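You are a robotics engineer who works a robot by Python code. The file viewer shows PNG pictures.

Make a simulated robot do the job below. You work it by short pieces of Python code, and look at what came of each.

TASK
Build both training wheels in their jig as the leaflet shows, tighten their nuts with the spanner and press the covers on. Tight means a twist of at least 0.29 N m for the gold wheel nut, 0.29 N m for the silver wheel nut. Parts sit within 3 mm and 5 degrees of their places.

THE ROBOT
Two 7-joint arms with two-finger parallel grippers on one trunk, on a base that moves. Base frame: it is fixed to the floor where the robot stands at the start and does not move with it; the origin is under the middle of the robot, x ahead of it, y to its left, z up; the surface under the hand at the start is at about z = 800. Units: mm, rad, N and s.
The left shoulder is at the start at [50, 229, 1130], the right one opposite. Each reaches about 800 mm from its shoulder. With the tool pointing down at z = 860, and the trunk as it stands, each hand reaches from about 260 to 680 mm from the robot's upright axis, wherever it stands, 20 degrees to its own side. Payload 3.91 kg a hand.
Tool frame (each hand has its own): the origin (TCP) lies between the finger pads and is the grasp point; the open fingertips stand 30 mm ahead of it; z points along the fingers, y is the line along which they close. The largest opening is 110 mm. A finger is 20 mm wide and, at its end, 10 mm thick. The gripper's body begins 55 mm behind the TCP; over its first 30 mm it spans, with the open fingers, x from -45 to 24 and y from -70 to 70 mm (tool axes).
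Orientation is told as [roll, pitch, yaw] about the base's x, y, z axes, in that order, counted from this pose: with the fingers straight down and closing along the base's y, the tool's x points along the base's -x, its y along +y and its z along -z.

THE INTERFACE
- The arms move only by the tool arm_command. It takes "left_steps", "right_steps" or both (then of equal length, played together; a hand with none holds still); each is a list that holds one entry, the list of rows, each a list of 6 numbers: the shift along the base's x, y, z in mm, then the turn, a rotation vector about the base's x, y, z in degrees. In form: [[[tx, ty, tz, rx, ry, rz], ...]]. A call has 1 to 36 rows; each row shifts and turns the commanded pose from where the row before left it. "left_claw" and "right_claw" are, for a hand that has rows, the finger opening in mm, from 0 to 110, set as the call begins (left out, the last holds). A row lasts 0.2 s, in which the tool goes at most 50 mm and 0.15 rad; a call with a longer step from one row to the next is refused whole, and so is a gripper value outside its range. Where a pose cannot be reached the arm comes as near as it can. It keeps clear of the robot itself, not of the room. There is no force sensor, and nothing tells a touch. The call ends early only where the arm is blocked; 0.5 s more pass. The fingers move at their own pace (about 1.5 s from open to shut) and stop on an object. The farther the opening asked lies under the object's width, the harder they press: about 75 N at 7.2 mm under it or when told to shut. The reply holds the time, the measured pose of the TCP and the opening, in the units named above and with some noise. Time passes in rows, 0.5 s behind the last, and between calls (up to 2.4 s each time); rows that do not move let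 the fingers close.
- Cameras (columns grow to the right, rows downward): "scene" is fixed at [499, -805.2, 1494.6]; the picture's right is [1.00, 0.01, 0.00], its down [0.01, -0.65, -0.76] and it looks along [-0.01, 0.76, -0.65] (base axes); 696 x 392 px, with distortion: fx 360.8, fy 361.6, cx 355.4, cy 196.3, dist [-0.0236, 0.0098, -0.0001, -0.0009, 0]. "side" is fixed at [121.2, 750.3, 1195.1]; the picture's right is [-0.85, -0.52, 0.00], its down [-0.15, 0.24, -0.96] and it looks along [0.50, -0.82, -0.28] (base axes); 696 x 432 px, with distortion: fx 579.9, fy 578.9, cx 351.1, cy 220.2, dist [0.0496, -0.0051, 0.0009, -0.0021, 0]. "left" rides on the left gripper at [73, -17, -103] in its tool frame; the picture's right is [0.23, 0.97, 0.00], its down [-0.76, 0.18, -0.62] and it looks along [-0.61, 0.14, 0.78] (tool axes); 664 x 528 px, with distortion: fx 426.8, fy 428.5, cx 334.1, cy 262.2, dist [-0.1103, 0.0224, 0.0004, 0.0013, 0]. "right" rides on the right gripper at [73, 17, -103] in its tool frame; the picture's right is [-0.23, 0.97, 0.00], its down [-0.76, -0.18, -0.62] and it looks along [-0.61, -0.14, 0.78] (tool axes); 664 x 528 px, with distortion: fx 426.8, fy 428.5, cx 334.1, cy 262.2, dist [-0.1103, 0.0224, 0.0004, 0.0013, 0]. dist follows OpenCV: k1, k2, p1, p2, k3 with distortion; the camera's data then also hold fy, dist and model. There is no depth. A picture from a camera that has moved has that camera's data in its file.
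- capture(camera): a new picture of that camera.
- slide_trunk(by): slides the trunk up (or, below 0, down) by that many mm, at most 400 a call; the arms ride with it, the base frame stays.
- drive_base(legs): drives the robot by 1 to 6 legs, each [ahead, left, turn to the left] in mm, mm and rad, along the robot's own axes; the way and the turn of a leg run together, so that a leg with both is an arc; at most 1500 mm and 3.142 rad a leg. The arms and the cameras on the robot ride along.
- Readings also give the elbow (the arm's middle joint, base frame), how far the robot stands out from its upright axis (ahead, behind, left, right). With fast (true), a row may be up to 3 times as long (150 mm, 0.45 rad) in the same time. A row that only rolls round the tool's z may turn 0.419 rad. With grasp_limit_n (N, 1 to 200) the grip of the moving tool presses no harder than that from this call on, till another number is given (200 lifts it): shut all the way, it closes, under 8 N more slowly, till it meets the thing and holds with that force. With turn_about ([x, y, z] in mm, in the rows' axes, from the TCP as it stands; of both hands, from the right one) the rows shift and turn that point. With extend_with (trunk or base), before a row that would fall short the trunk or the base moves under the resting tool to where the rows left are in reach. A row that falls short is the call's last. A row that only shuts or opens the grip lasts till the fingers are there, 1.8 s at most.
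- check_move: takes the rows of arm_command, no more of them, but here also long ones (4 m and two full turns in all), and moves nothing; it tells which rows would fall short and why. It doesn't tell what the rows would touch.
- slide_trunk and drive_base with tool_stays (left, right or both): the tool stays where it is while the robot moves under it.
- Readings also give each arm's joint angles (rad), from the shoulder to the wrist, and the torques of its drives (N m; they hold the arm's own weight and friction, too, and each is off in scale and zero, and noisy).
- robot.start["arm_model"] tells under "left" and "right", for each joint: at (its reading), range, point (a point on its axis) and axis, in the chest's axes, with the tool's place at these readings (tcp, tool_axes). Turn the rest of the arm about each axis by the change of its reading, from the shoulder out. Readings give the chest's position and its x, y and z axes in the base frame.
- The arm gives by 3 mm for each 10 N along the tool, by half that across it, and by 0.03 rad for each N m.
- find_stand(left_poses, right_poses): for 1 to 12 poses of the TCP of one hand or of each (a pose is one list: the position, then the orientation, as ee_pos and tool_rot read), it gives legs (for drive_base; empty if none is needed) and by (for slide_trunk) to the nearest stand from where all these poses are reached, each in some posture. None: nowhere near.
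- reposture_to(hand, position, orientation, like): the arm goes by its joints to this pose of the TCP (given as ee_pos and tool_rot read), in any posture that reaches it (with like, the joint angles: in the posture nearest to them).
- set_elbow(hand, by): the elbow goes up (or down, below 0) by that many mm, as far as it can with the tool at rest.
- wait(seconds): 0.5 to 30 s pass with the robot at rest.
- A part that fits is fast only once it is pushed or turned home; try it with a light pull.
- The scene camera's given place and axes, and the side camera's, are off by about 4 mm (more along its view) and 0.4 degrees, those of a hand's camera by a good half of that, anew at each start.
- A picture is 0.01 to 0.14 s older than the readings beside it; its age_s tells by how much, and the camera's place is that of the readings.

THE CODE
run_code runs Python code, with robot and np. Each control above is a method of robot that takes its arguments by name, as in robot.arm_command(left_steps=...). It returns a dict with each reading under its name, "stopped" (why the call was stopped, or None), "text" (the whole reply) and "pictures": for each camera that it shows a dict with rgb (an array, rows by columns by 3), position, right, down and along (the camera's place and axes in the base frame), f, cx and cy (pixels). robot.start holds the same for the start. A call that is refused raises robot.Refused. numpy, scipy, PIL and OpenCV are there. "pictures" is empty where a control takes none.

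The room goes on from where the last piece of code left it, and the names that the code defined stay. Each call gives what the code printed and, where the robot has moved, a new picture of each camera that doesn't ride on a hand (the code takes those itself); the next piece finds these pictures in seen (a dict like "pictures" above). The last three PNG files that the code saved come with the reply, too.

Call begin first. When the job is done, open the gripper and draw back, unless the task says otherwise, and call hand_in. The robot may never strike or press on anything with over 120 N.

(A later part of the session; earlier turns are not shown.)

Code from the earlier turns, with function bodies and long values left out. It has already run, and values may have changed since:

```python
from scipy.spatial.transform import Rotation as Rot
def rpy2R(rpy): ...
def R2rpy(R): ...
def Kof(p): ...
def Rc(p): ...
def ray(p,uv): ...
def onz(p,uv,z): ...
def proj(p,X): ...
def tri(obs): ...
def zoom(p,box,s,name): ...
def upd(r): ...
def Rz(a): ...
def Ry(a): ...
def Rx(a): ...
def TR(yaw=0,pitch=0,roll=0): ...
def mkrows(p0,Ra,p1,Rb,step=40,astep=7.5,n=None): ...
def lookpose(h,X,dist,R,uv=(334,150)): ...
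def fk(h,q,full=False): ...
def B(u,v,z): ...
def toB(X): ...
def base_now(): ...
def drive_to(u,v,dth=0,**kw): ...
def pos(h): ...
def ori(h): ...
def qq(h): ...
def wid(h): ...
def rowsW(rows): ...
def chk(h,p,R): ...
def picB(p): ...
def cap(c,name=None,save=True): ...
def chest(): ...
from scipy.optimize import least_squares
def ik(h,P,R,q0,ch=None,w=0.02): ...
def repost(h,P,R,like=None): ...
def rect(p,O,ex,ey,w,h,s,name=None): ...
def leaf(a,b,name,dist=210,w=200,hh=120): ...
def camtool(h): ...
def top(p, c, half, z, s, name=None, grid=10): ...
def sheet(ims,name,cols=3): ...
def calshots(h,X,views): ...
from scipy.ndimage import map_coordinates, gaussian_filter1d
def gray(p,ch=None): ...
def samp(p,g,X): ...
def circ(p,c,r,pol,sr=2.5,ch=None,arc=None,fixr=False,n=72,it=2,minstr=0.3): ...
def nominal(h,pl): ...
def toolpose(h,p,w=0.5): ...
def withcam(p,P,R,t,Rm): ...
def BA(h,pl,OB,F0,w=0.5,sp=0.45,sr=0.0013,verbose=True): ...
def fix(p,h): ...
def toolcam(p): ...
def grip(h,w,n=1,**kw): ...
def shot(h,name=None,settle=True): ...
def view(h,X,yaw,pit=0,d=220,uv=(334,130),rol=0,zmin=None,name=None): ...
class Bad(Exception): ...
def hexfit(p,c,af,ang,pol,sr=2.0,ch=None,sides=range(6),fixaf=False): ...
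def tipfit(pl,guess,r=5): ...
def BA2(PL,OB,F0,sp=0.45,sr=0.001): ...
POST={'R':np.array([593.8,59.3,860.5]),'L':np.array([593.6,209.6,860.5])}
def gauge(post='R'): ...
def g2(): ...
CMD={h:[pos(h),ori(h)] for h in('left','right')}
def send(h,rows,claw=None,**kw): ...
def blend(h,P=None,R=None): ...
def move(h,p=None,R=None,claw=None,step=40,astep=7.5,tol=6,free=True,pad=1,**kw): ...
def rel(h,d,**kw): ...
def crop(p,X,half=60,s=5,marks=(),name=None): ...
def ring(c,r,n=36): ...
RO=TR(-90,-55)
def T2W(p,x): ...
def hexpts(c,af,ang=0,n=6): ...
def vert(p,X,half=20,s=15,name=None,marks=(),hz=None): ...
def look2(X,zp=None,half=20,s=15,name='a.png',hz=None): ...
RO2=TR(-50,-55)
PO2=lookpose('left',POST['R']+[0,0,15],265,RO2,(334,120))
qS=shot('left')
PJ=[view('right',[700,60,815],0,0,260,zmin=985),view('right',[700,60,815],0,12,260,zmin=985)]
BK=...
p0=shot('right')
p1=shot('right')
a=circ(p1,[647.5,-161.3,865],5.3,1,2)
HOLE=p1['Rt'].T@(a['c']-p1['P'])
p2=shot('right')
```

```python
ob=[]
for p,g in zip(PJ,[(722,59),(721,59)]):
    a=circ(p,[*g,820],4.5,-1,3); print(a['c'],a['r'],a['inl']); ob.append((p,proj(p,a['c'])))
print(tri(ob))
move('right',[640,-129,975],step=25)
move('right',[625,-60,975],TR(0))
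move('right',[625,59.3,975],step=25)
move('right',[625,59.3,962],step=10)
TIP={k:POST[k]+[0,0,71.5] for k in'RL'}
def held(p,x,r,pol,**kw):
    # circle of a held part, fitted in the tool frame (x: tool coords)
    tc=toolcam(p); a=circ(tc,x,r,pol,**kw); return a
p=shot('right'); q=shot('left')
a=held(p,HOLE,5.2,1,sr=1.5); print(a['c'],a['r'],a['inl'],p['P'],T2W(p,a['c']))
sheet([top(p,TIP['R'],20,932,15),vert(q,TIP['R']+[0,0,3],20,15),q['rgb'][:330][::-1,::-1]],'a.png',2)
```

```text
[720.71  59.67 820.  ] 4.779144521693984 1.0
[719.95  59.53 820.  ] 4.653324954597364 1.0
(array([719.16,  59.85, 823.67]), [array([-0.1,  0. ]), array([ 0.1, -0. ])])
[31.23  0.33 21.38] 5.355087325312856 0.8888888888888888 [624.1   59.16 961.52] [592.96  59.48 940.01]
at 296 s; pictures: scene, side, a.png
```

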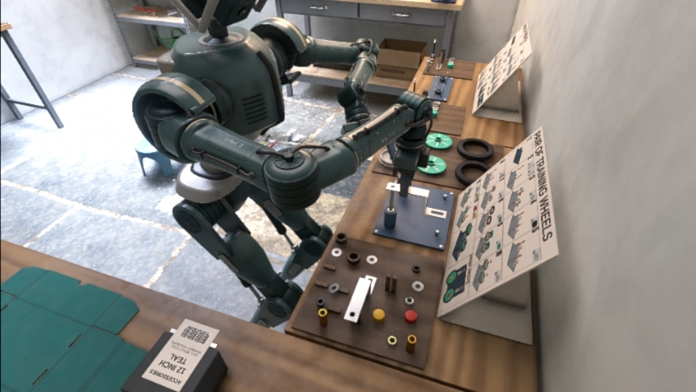

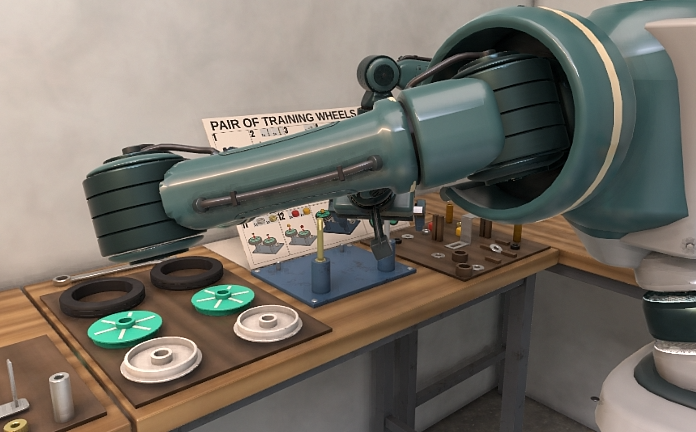

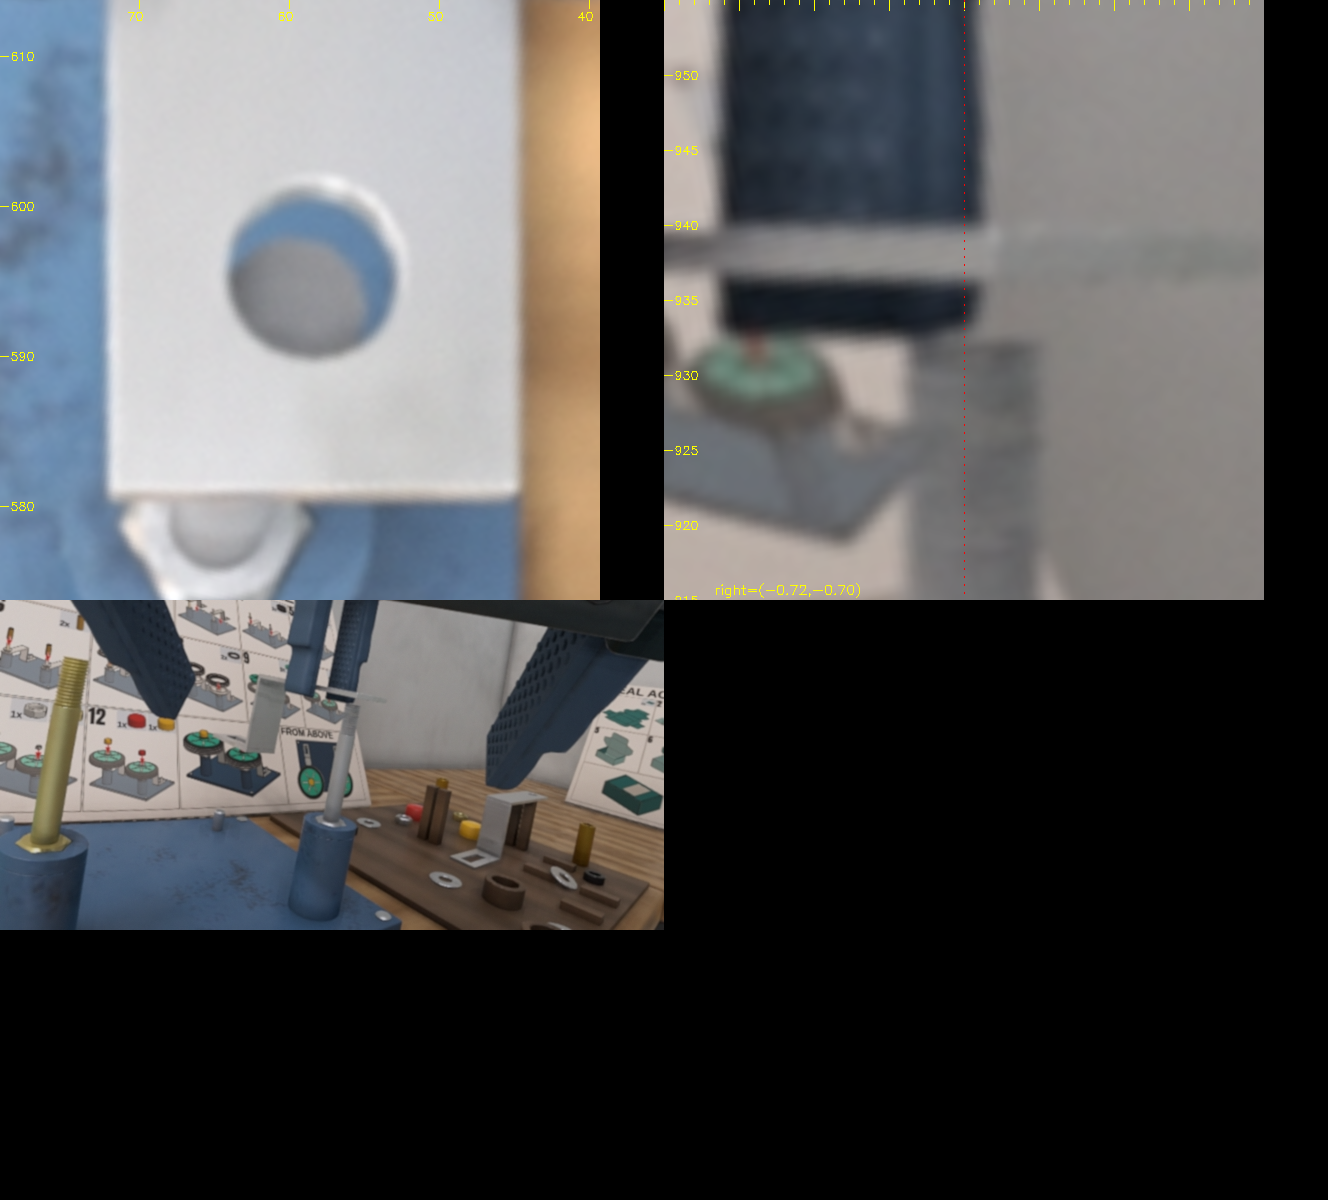

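```python
rel('right',[0.3,0,-12],step=2,free=False); p,q=look2(TIP['R'],name='b.png')
if p['P'][2]-CMD['right'][0][2]<2:
    for i in range(4):
        rel('right',[0,0,-11],step=4,free=False); p=shot('right',settle=False); print(p['P']-CMD['right'][0],held(p,HOLE,5.4,1,sr=1.5) is None)
        if p['P'][2]-CMD['right'][0][2]>2.2: break
q=shot('left'); print(CMD['right'][0])
sheet([crop(q,[710,59.5,825],50,6),p['rgb'][:330][::-1,::-1]],'a.png')
```

```text
P [624.94  59.67 949.5 ] cmd [625.18  59.27 950.07] w 25.3
[-1.01 -0.21 -0.38] False
[-0.46 -1.4  -1.17] False
[-0.92 -0.73  0.1 ] False
[-0.64 -0.39 -1.03] False
[625.18  59.27 906.07]
at 303 s; pictures: scene, side, b.png, a.png
```

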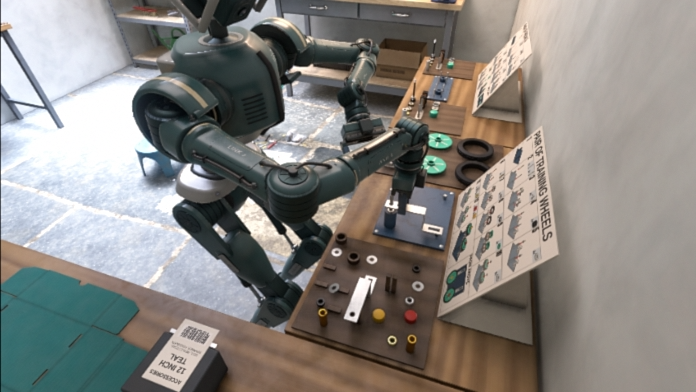

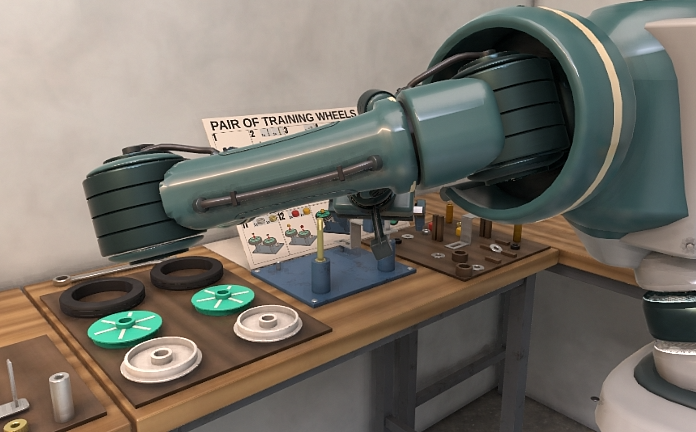

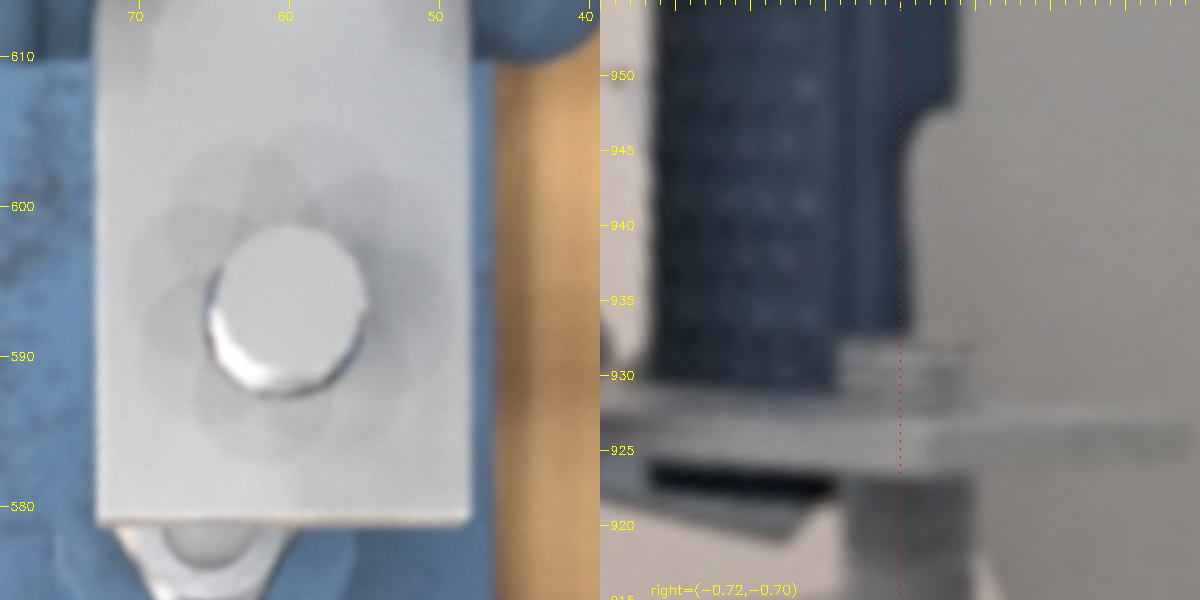

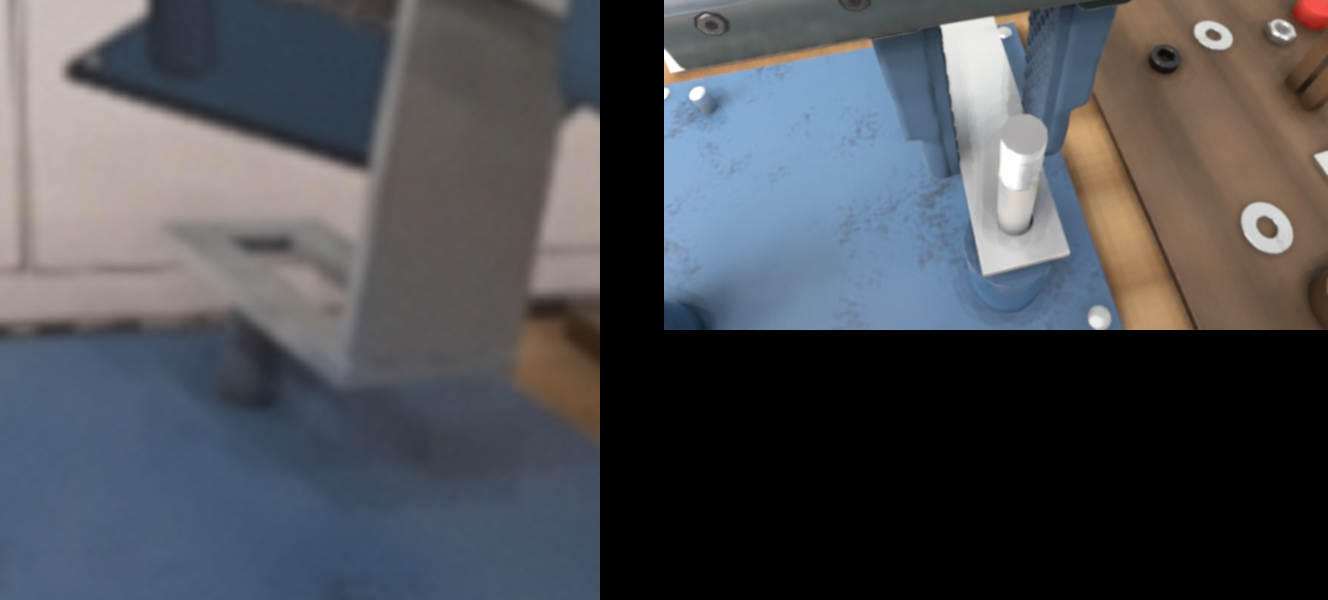

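```python
def plate_dir(p,z,vc):
    g=gray(p,[1,0,-1.0])+0.5*gray(p); out=[]
    for sg,us in((1,np.arange(582,700,3.)),(-1,np.arange(582,700,3.))):
        t=np.arange(-2.5,2.5,0.05); X=np.stack(np.broadcast_arrays(us[:,None],vc+sg*(13+t)[None,:],z),-1)
        v,uv=samp(p,g,X); dv=-gaussian_filter1d(v,4,axis=1,order=1,mode='nearest'); j=dv.argmax(1); ok=(j>2)&(j<len(t)-3)&(us<680)&((us<612)|(us>640))
        vv=vc+sg*(13+t[j]); so=least_squares(lambda x:x[0]+x[1]*(us[ok]-594)-vv[ok],[vc+sg*13,0],loss='cauchy',f_scale=0.1)
        out.append((so.x[0],np.degrees(so.x[1]),(np.abs(so.fun)<0.2).sum()))
    return out
print(plate_dir(p,p['P'][2]-21.6,59.3),R2rpy(p['Rt'])*1000)
for i in range(6):
    rel('right',[0,0,-4],step=2,free=False); p=shot('right',settle=False); print(p['P'],p['P']-CMD['right'][0])
    if p['P'][2]-CMD['right'][0][2]>2.0: break
q=shot('left')
sheet([crop(q,[710,59.5,815],50,6),vert(q,POST['R']+[0,0,3],20,15)],'a.png')
```

```text
[(np.float64(72.18556664479456), np.float64(-1.7679700195770822), np.int64(13)), (np.float64(46.15172328987251), np.float64(0.03543170065970631), np.int64(19))] [ 3.7  -4.62  2.14]
[623.48  58.67 900.94] [-1.7  -0.6  -1.13]
[624.19  59.36 897.38] [-0.99  0.09 -0.69]
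[624.97  58.55 893.54] [-0.21 -0.72 -0.53]
[624.62  58.83 888.97] [-0.56 -0.44 -1.1 ]
[624.34  58.39 887.81] [-0.84 -0.88  1.74]
move err right [-0.71 -0.7   5.13] [ 0.12 -0.08  0.18]
[624.31  58.44 887.8 ] [-0.87 -0.83  5.73]
at 307 s; pictures: scene, side, a.png
```

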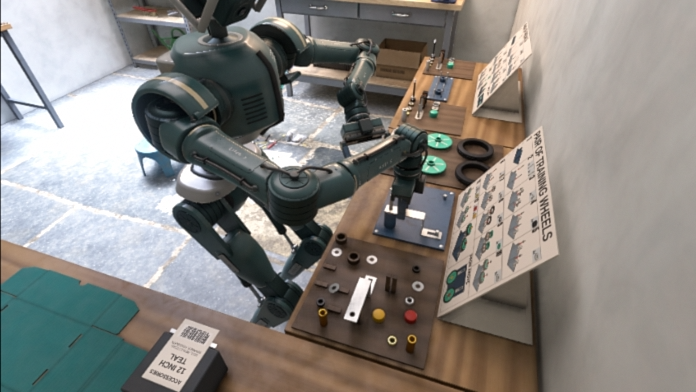

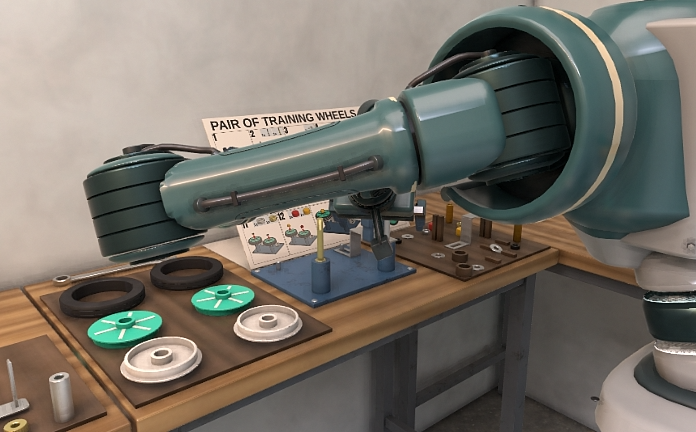

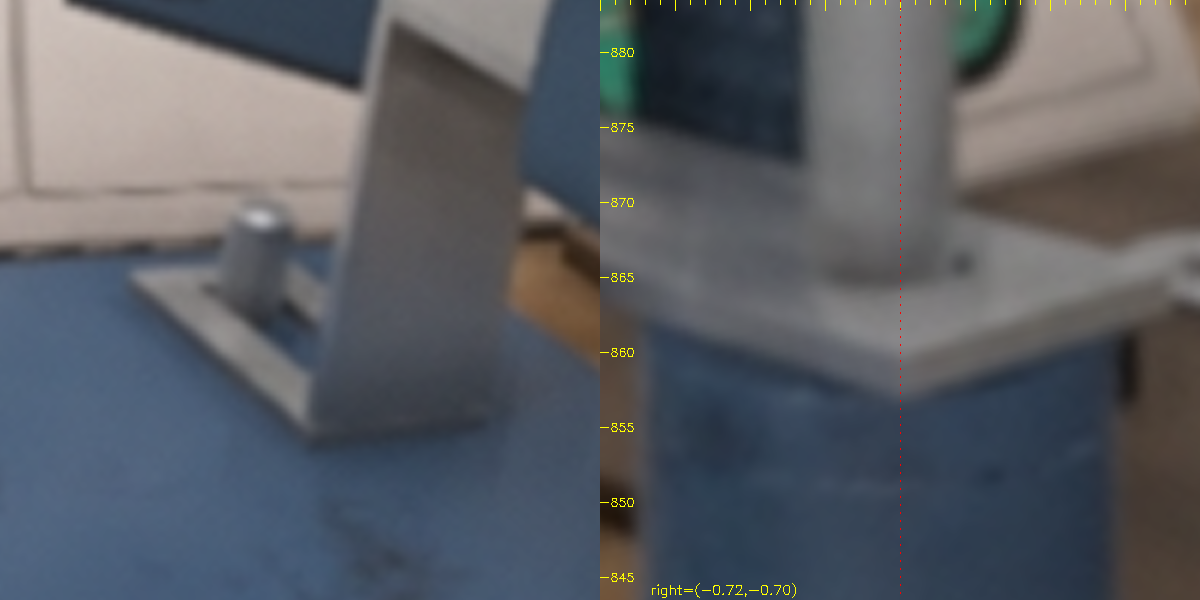

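```python
rel('right',[-0.5,-0.5,5],step=3,free=False)
grip('right',44)
move('right',[626,59.3,985],step=20)
pR=shot('right')
PO1=lookpose('left',POST['L']+[0,0,25],260,RO,(334,110))+[-10,0,0]
def obs_to(k,dz=0):
    P,R=(PO1,RO) if k=='L' else (PO2,RO2)
    if np.linalg.norm(CMD['left'][0][:2]-P[:2])>30:
        move('left',[*CMD['left'][0][:2],1030]); move('left',[P[0],P[1],1030],R)
    move('left',P+[0,0,dz],R)
move('right',[600,-150,985],TR(45)); move('right',[597.2,-224.8,925],TR(90))
obs_to('L')
move('right',[597.2,-224.8,886],step=12)
grip('right',0,grasp_limit_n=45); p1=shot('right'); print(wid('right'),p1['P'])
a=circ(p1,[597.2,-256.8,865],5.3,1,2); HOLE=p1['Rt'].T@(a['c']-p1['P']); print(a['c'],a['r'],a['inl'],HOLE)
rel('right',[0,0,20],step=5)
move('right',[597,-224.8,985],step=25)
move('right',[625,-80,985],TR(0))
move('right',[625,209.6,985],step=30)
move('right',[593.6+HOLE[0],209.6-HOLE[1],961],step=10)
p=shot('right'); q=shot('left')
a=held(p,HOLE,5.2,1,sr=1.5); print(a['c'],a['r'],a['inl'],p['P'],T2W(p,a['c']))
sheet([top(p,TIP['L'],20,932,15),vert(q,TIP['L']+[0,0,3],20,15)],'a.png',2)
sheet([q['rgb'][:330][::-1,::-1],pR['rgb'][:330][::-1,::-1]],'b.png',2)
```

```text
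25.1 [ 596.93 -225.93  884.48]
[ 596.39 -257.64  865.  ] 5.085543458347434 0.7638888888888888 [31.73  0.45 19.44]
[31.7   0.48 19.44] 5.341910643738245 0.9027777777777778 [624.49 209.07 960.2 ] [592.82 209.63 940.71]
at 331 s; pictures: scene, side, a.png, b.png
```

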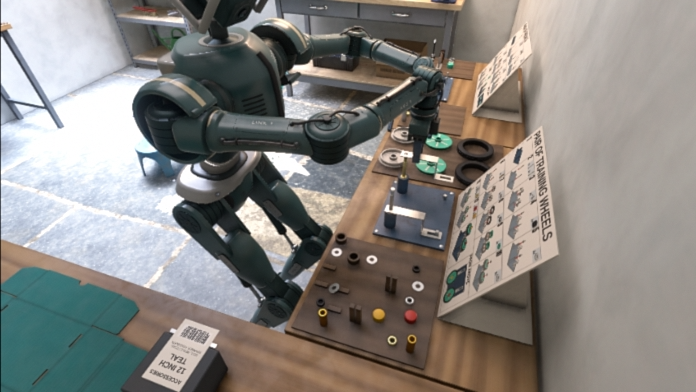

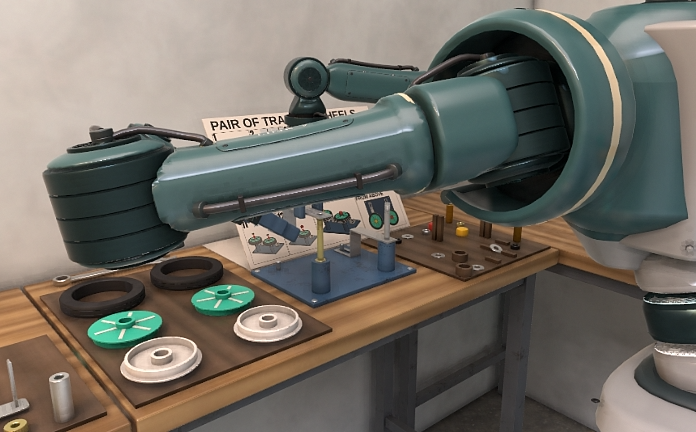

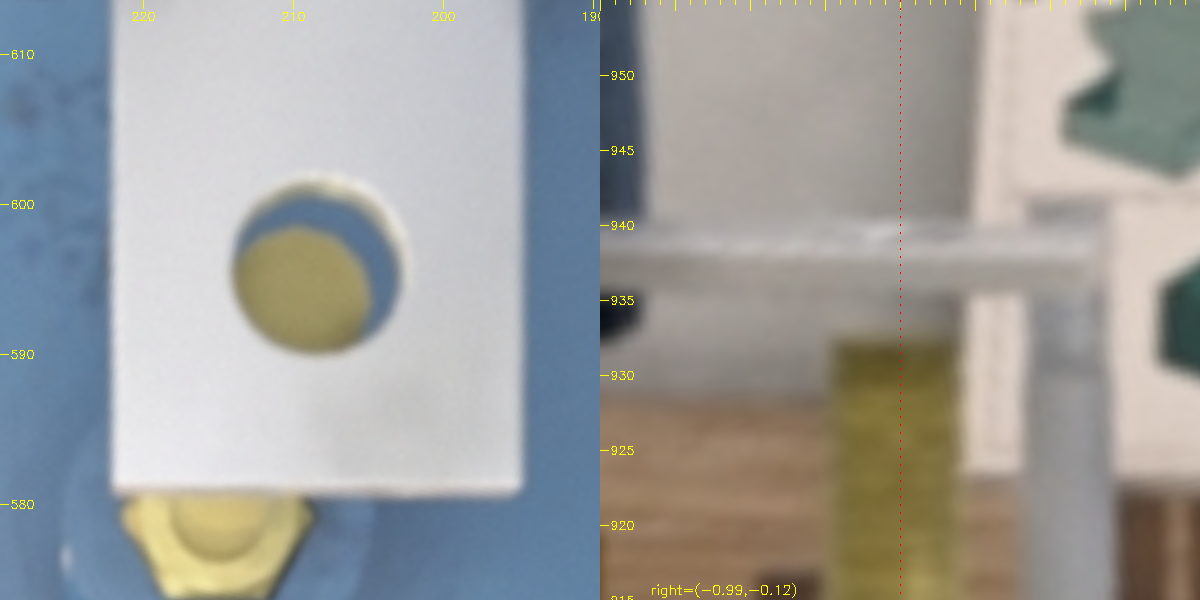

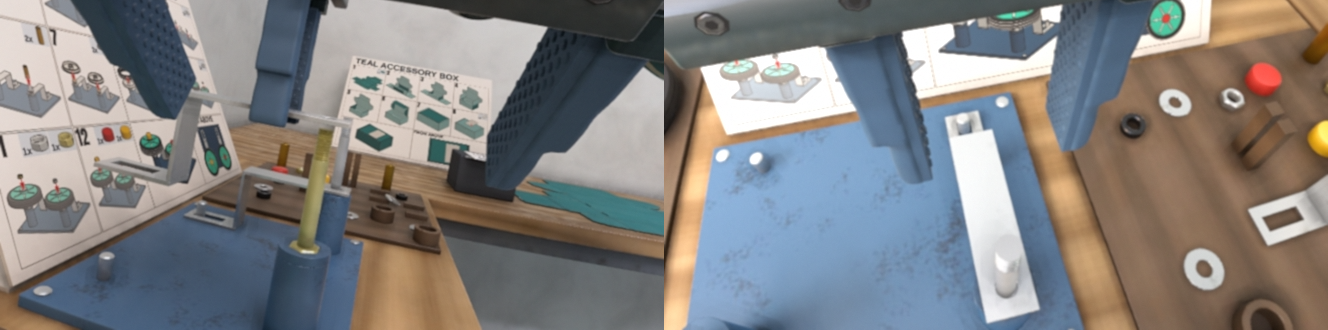

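```python
def lower(h,zmin,stp=4,thr=2.2,sub=2,verbose=True):
    while CMD[h][0][2]>zmin+0.01:
        d=min(stp,CMD[h][0][2]-zmin); rel(h,[0,0,-d],step=sub,free=False,tol=10); p=shot(h,settle=False); e=p['P']-CMD[h][0]
        if verbose: print('  z',round(p['P'][2],1),e)
        if e[2]>thr: return True
    return False
rel('right',[0.8,0,-1],free=False)
b=lower('right',945,5)
if not b: b=lower('right',906,10,sub=4)
if not b: b=lower('right',880,4)
q=shot('left')
sheet([crop(q,[710,209.5,815],50,6),vert(q,POST['L']+[0,0,3],20,15)],'a.png')
```

```text
z 956.2 [0.01 0.05 1.35]
  z 948.7 [-0.07  0.17 -1.15]
  z 944.8 [-0.01 -1.16 -0.23]
  z 935.5 [-0.77 -0.27  0.5 ]
  z 924.3 [ 0.13  0.11 -0.67]
  z 914.0 [ 0.55  1.11 -1.04]
move err right [-1.17 -0.03  3.8 ] [ 0.03 -0.65  0.06]
  z 909.0 [-0.75 -0.47  3.04]
at 339 s; pictures: scene, side, a.png
```

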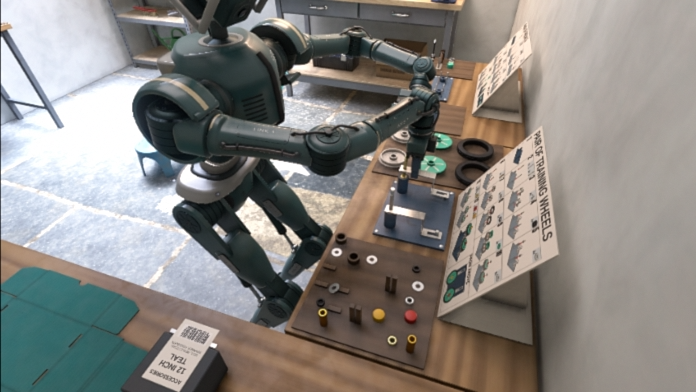

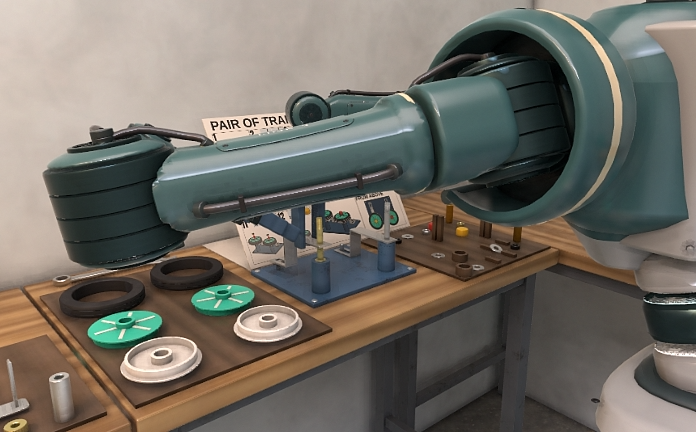

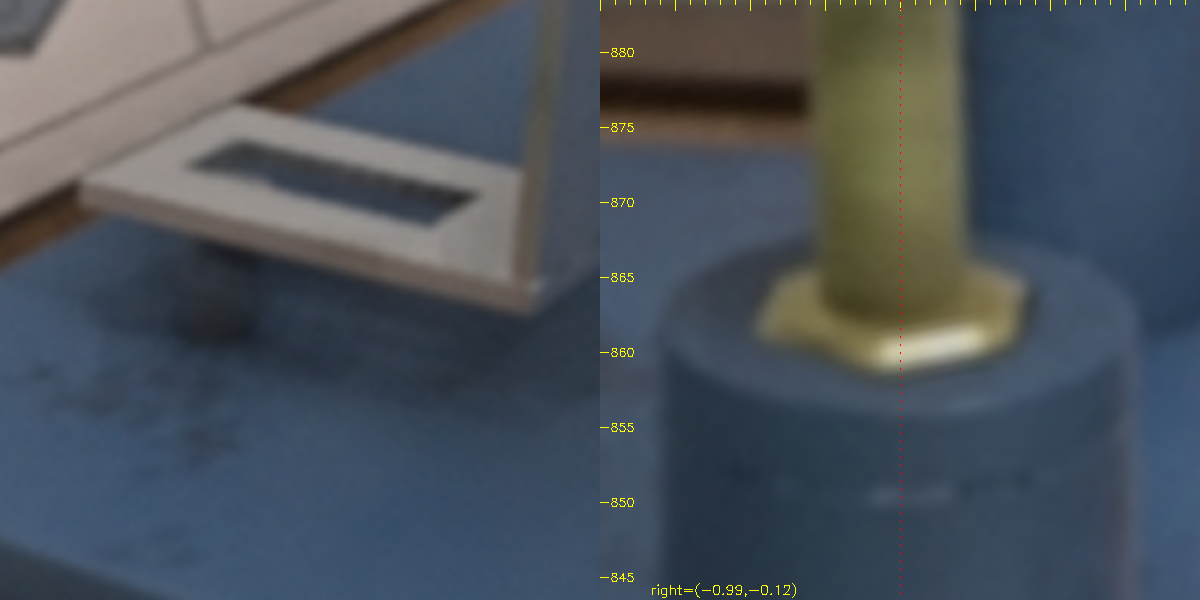

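```python
p=shot('right')
im1=rect(q,np.array([745,222.6,900.]),np.array([-1,0,0.]),np.array([0,0,-1.]),175,105,7)
rel('right',[0,0,6],free=False); q2=shot('left'); p2=shot('right')
im2=rect(q2,np.array([745,222.6,900.]),np.array([-1,0,0.]),np.array([0,0,-1.]),175,105,7)
sheet([im1,im2],'a.png',1)
print(p['P'],p2['P'],plate_dir(p2,p2['P'][2]-20.5,209.6),R2rpy(p2['Rt'])*1000)
a=circ(pR,[719.2,209.6,823.7],4.5,-1,3); print(a['c'],a['r'],a['inl'])
a=circ(pR,[719.2,59.6,823.7],4.5,-1,3); print(a['c'],a['r'],a['inl'])
```

```text
[625.34 208.53 908.87] [625.95 209.16 912.03] [(np.float64(222.3522725129253), np.float64(-1.7597936747907053), np.int64(13)), (np.float64(195.960739311594), np.float64(0.7463504733256819), np.int64(19))] [ 0.61 -1.05 -1.08]
[718.25 208.83 823.7 ] 4.641433048003548 1.0
[719.14  59.89 823.7 ] 4.714968427827425 0.5694444444444444
at 341 s; pictures: scene, side, a.png
```

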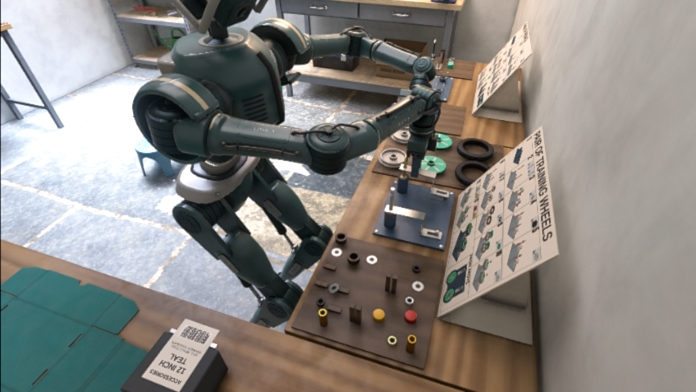

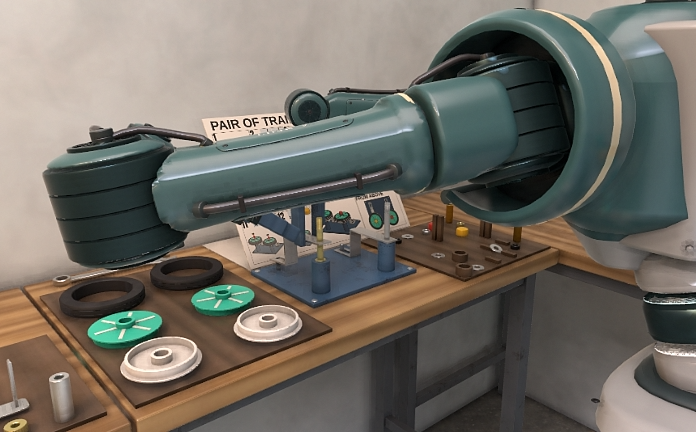

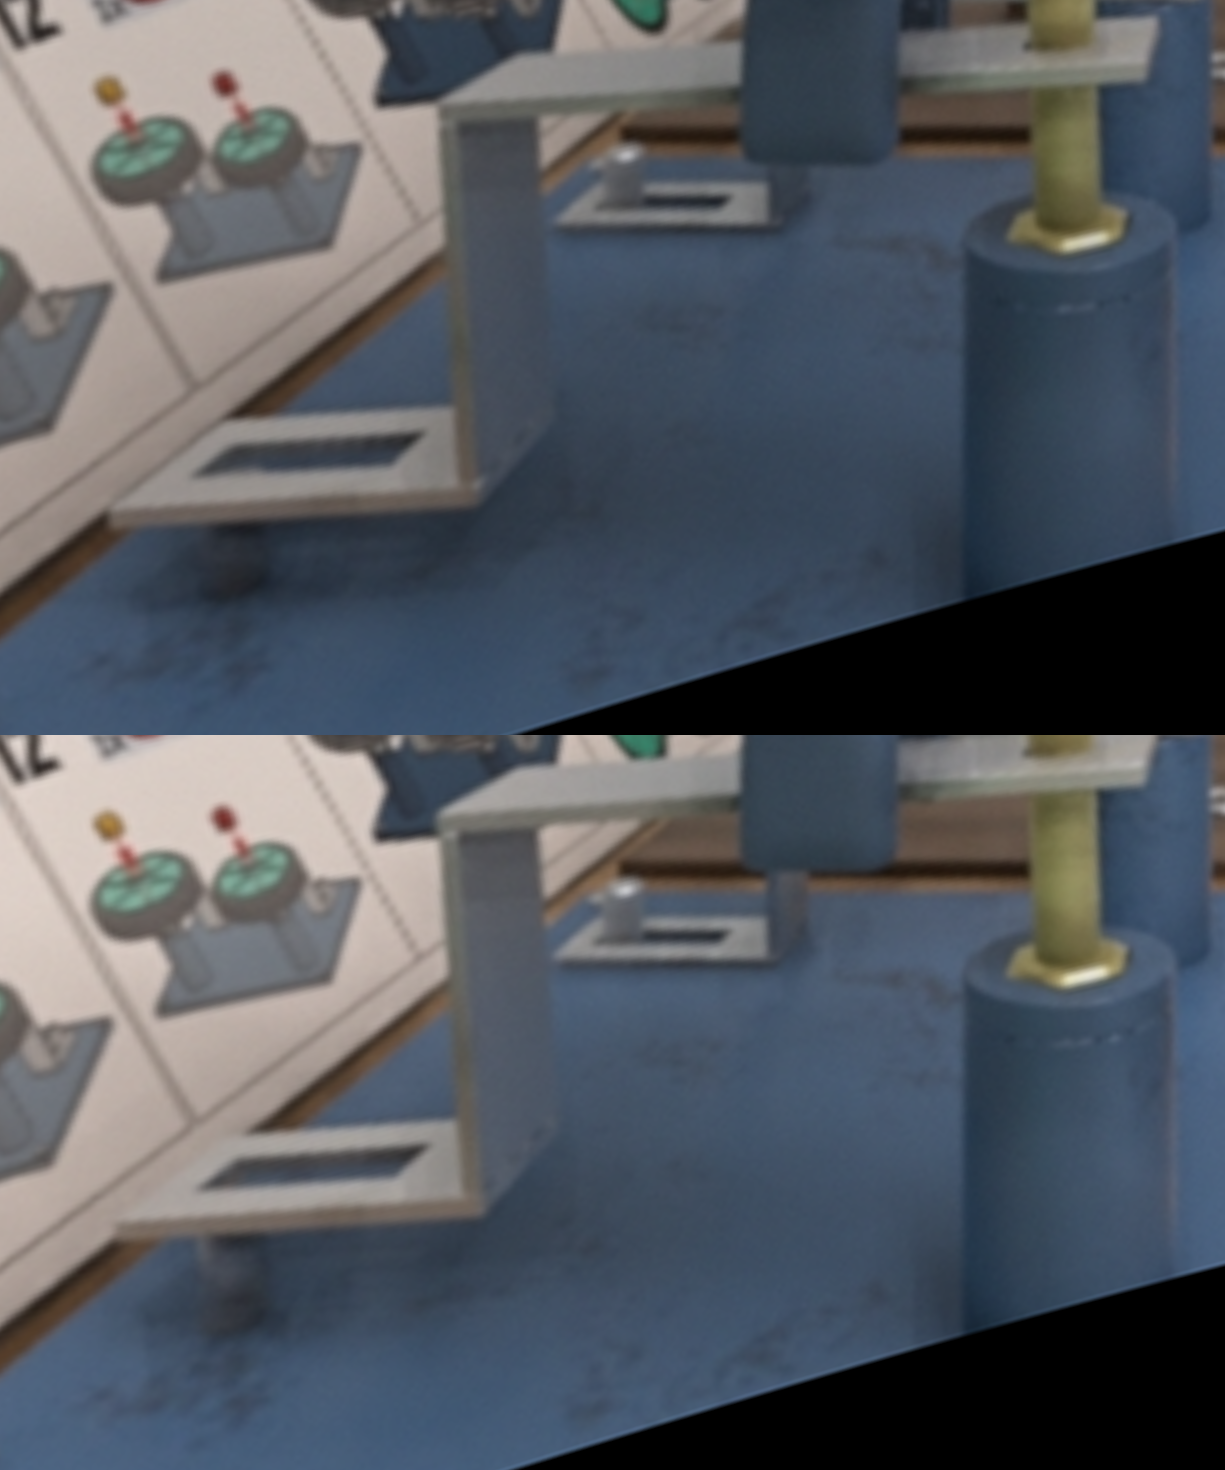

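```python
def rot_about(h,C,dR,shift=(0,0,0),n=4,**kw):
    P,R=CMD[h]; C=np.array(C,float)
    return move(h,C+dR@(P-C)+np.array(shift),dR@R,astep=max(0.2,np.degrees(Rot.from_matrix(dR).magnitude())/n),free=False,**kw)
rot_about('right',CMD['right'][0]+[-31.7,0,-20],Ry(-3.25),(-0.6,0,0))
def sideL(q,v=222.6,z0=910): return rect(q,np.array([745,v,z0]),np.array([-1,0,0.]),np.array([0,0,-1.]),175,105,7)
q=shot('left'); im1=sideL(q)
b=lower('right',898,3)
q=shot('left'); sheet([im1,sideL(q)],'a.png',1)
```

```text
z 909.1 [ 0.87  0.94 -1.71]
  z 907.4 [-0.23 -0.8  -0.34]
  z 904.4 [-1.05  0.25 -0.36]
  z 902.0 [1.21 0.   0.28]
  z 898.5 [ 1.16  0.14 -0.29]
  z 898.0 [1.05 0.15 0.03]
at 347 s; pictures: scene, side, a.png
```

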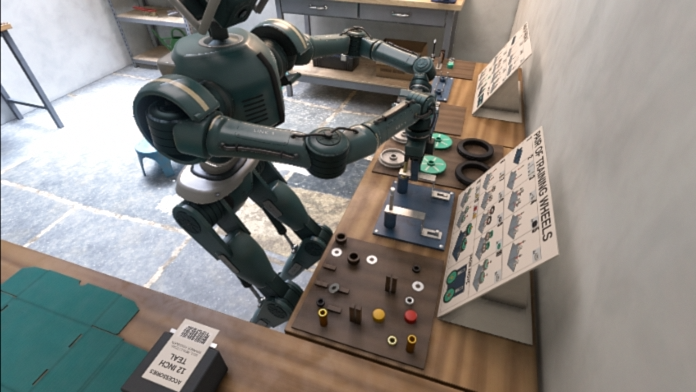

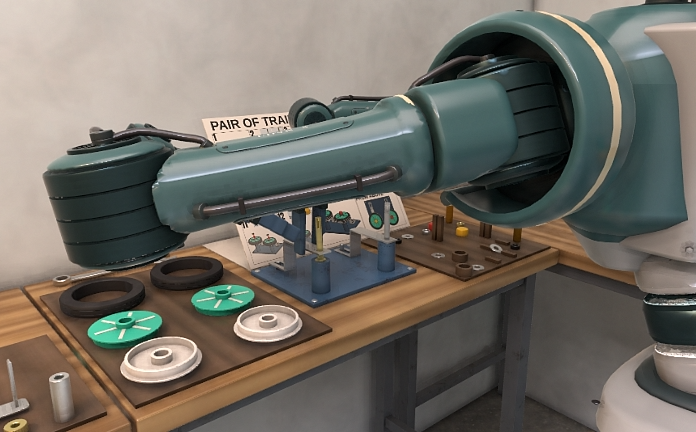

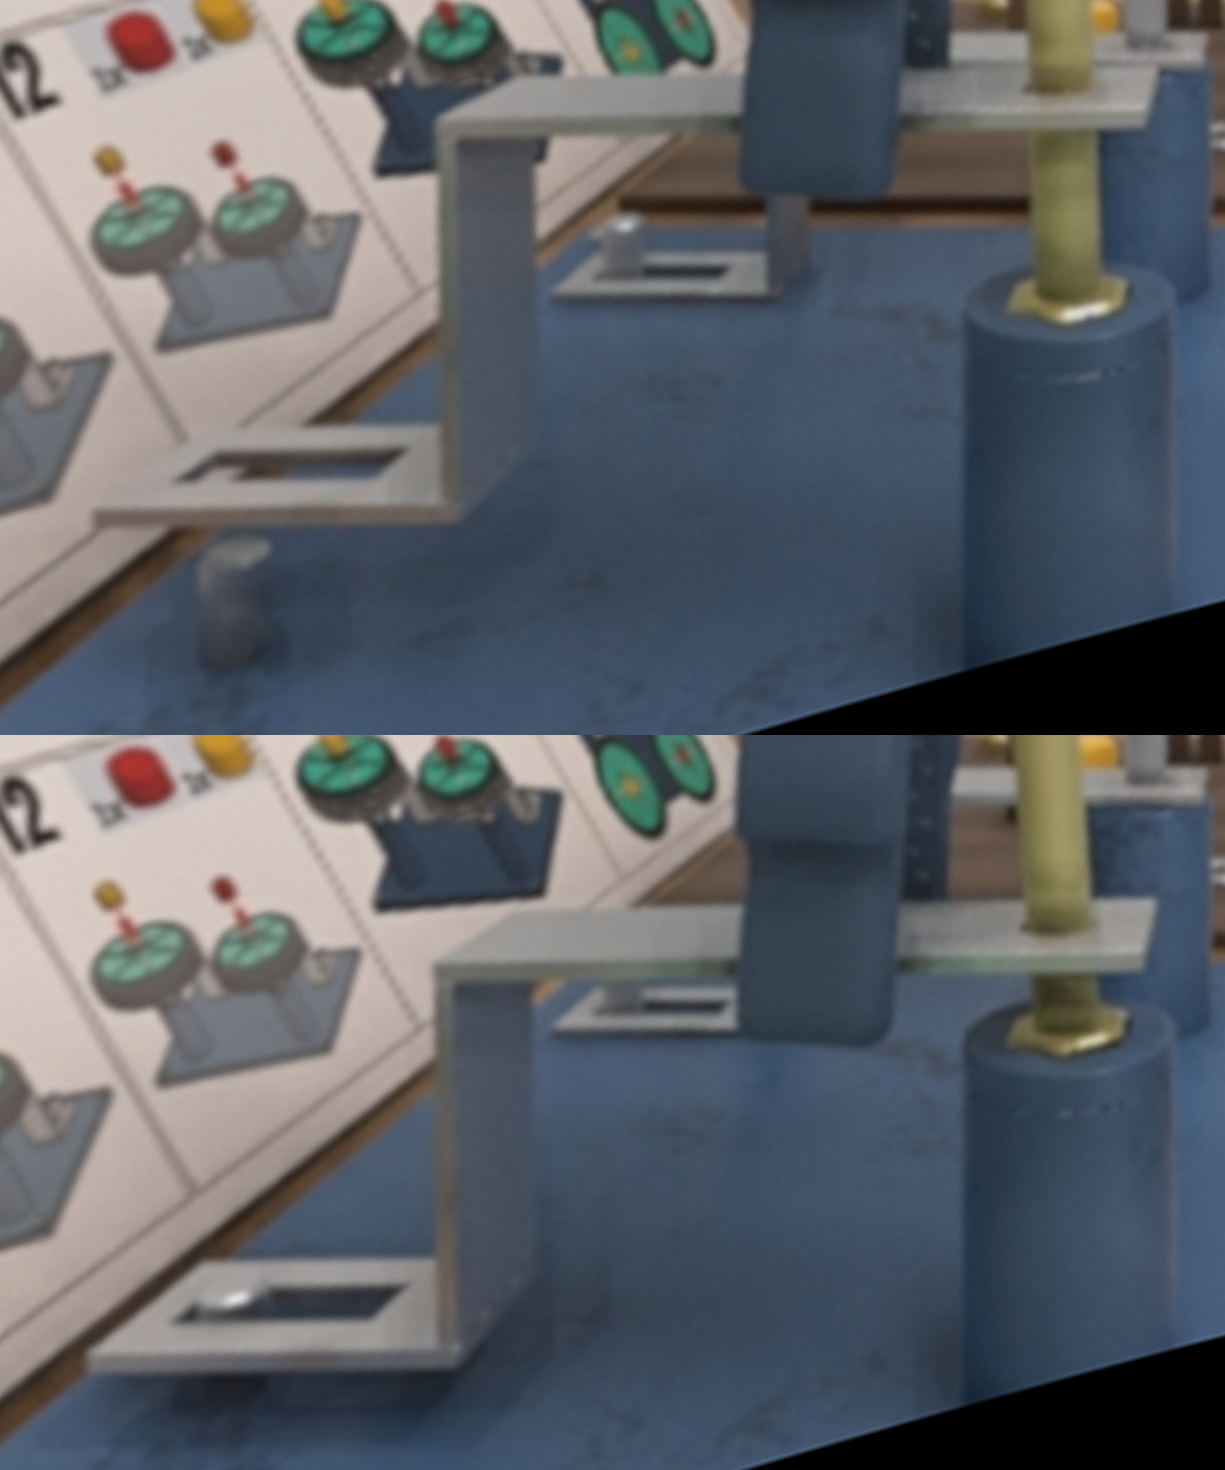

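```python
rel('right',[-1.6,0,0],free=False)
q=shot('left'); im1=sideL(q)
b=lower('right',880,3)
q=shot('left'); sheet([im1,sideL(q)],'a.png',1)
```

```text
z 895.0 [0.54 0.7  0.01]
  z 892.0 [ 0.73 -0.09  0.05]
  z 889.5 [ 0.59 -0.4   0.54]
  z 887.0 [ 0.68 -0.34  1.  ]
  z 885.6 [0.15 0.35 2.63]
at 352 s; pictures: scene, side, a.png
```

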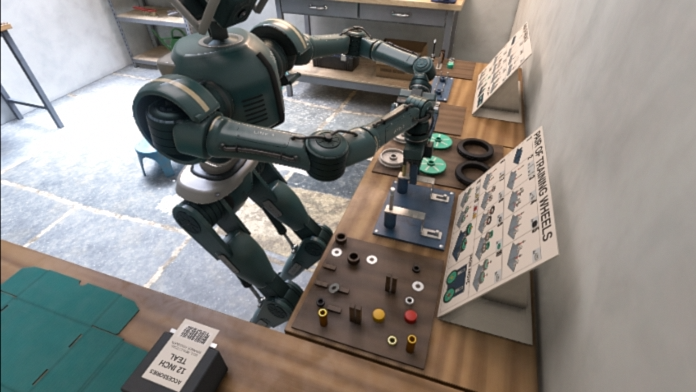

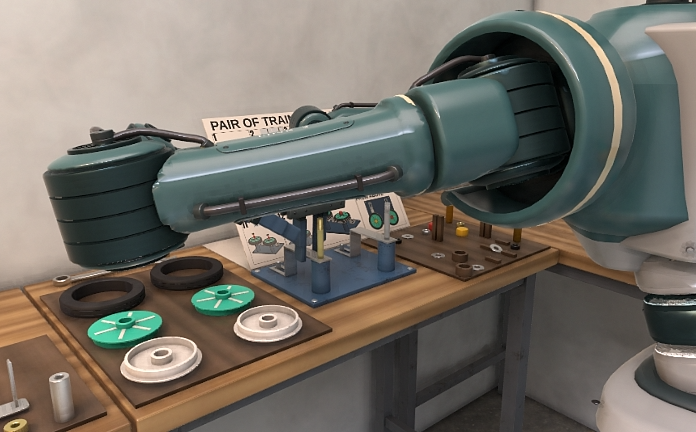

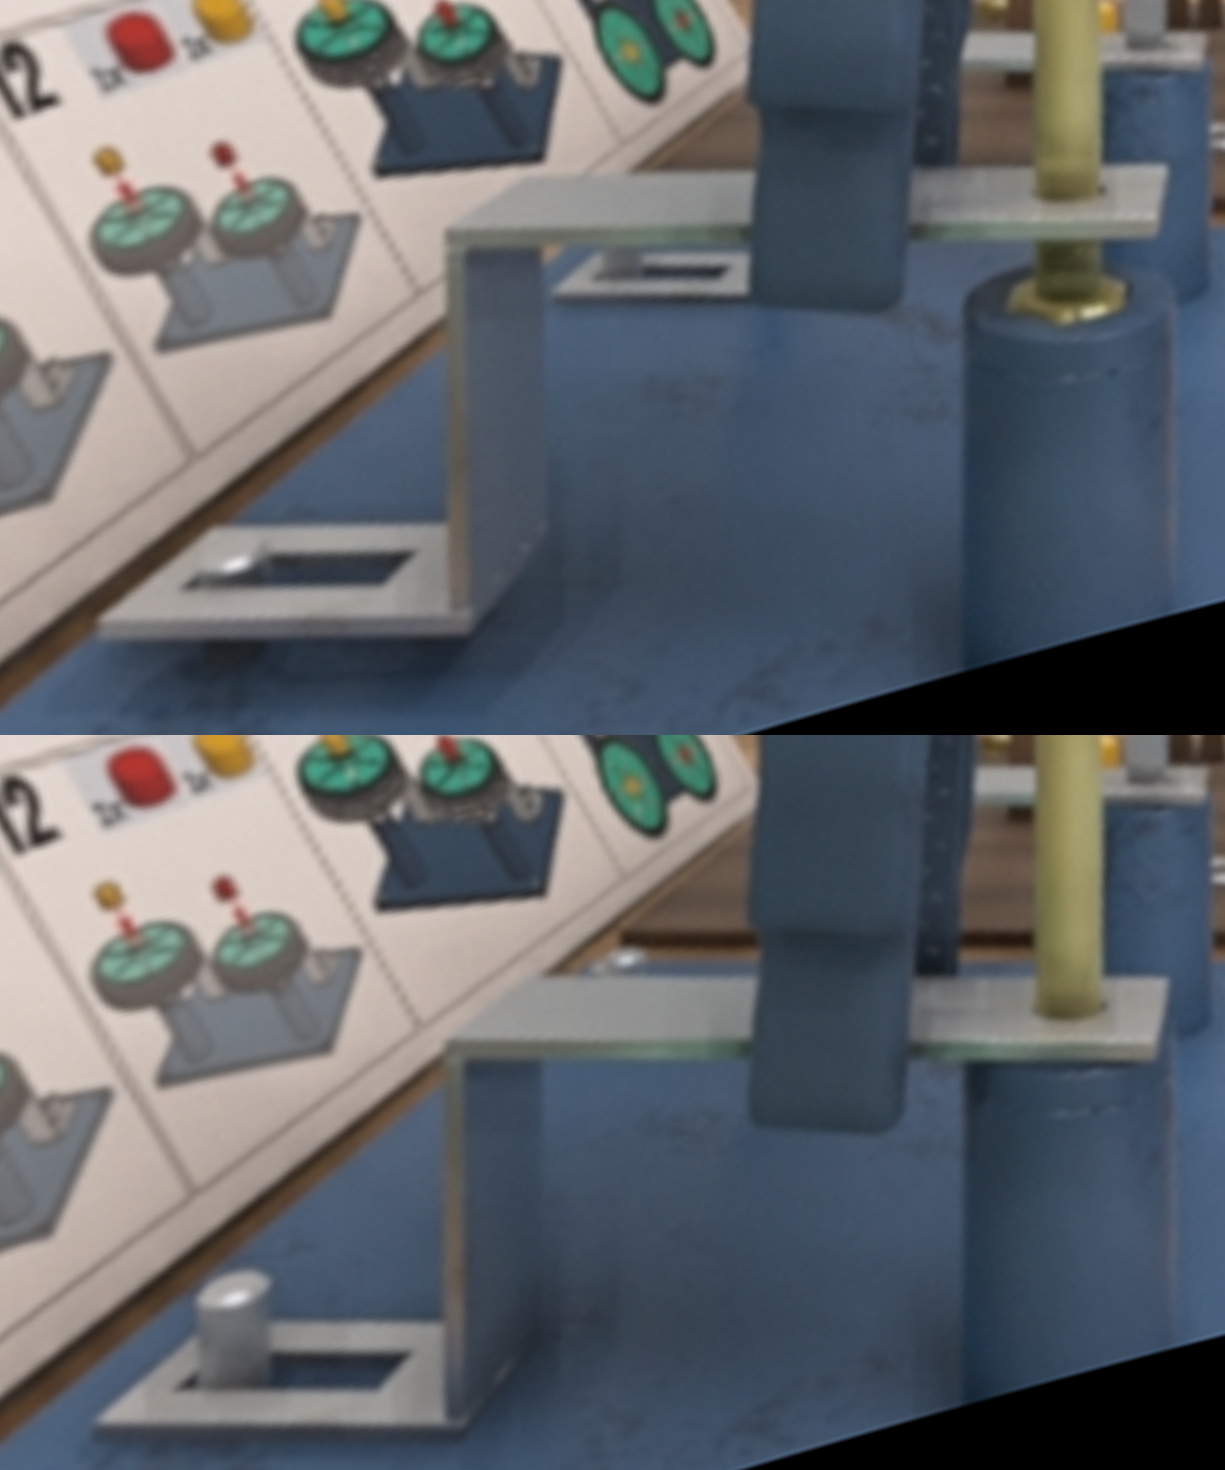

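```python
rel('right',[0,0,2.5],free=False)
grip('right',44)
rel('right',[2,0,95],step=20)
pL=shot('right')
move('right',[600,0,985],TR(0),claw=110)
TV=[view('right',[530,-200,808],0,12,260),view('right',[530,-200,808],90,8,260),view('right',[680,-170,808],90,8,280),view('right',[680,-170,808],0,8,280)]
top(TV[0],[530,-200],80,810,7,'a.png'); top(TV[3],[680,-170],125,810,5,'b.png')
sheet([top(TV[1],[530,-200],80,810,4),pL['rgb'][:330][::-1,::-1]],'c.png')
```

```text
at 369 s; pictures: scene, side, a.png, b.png, c.png
```

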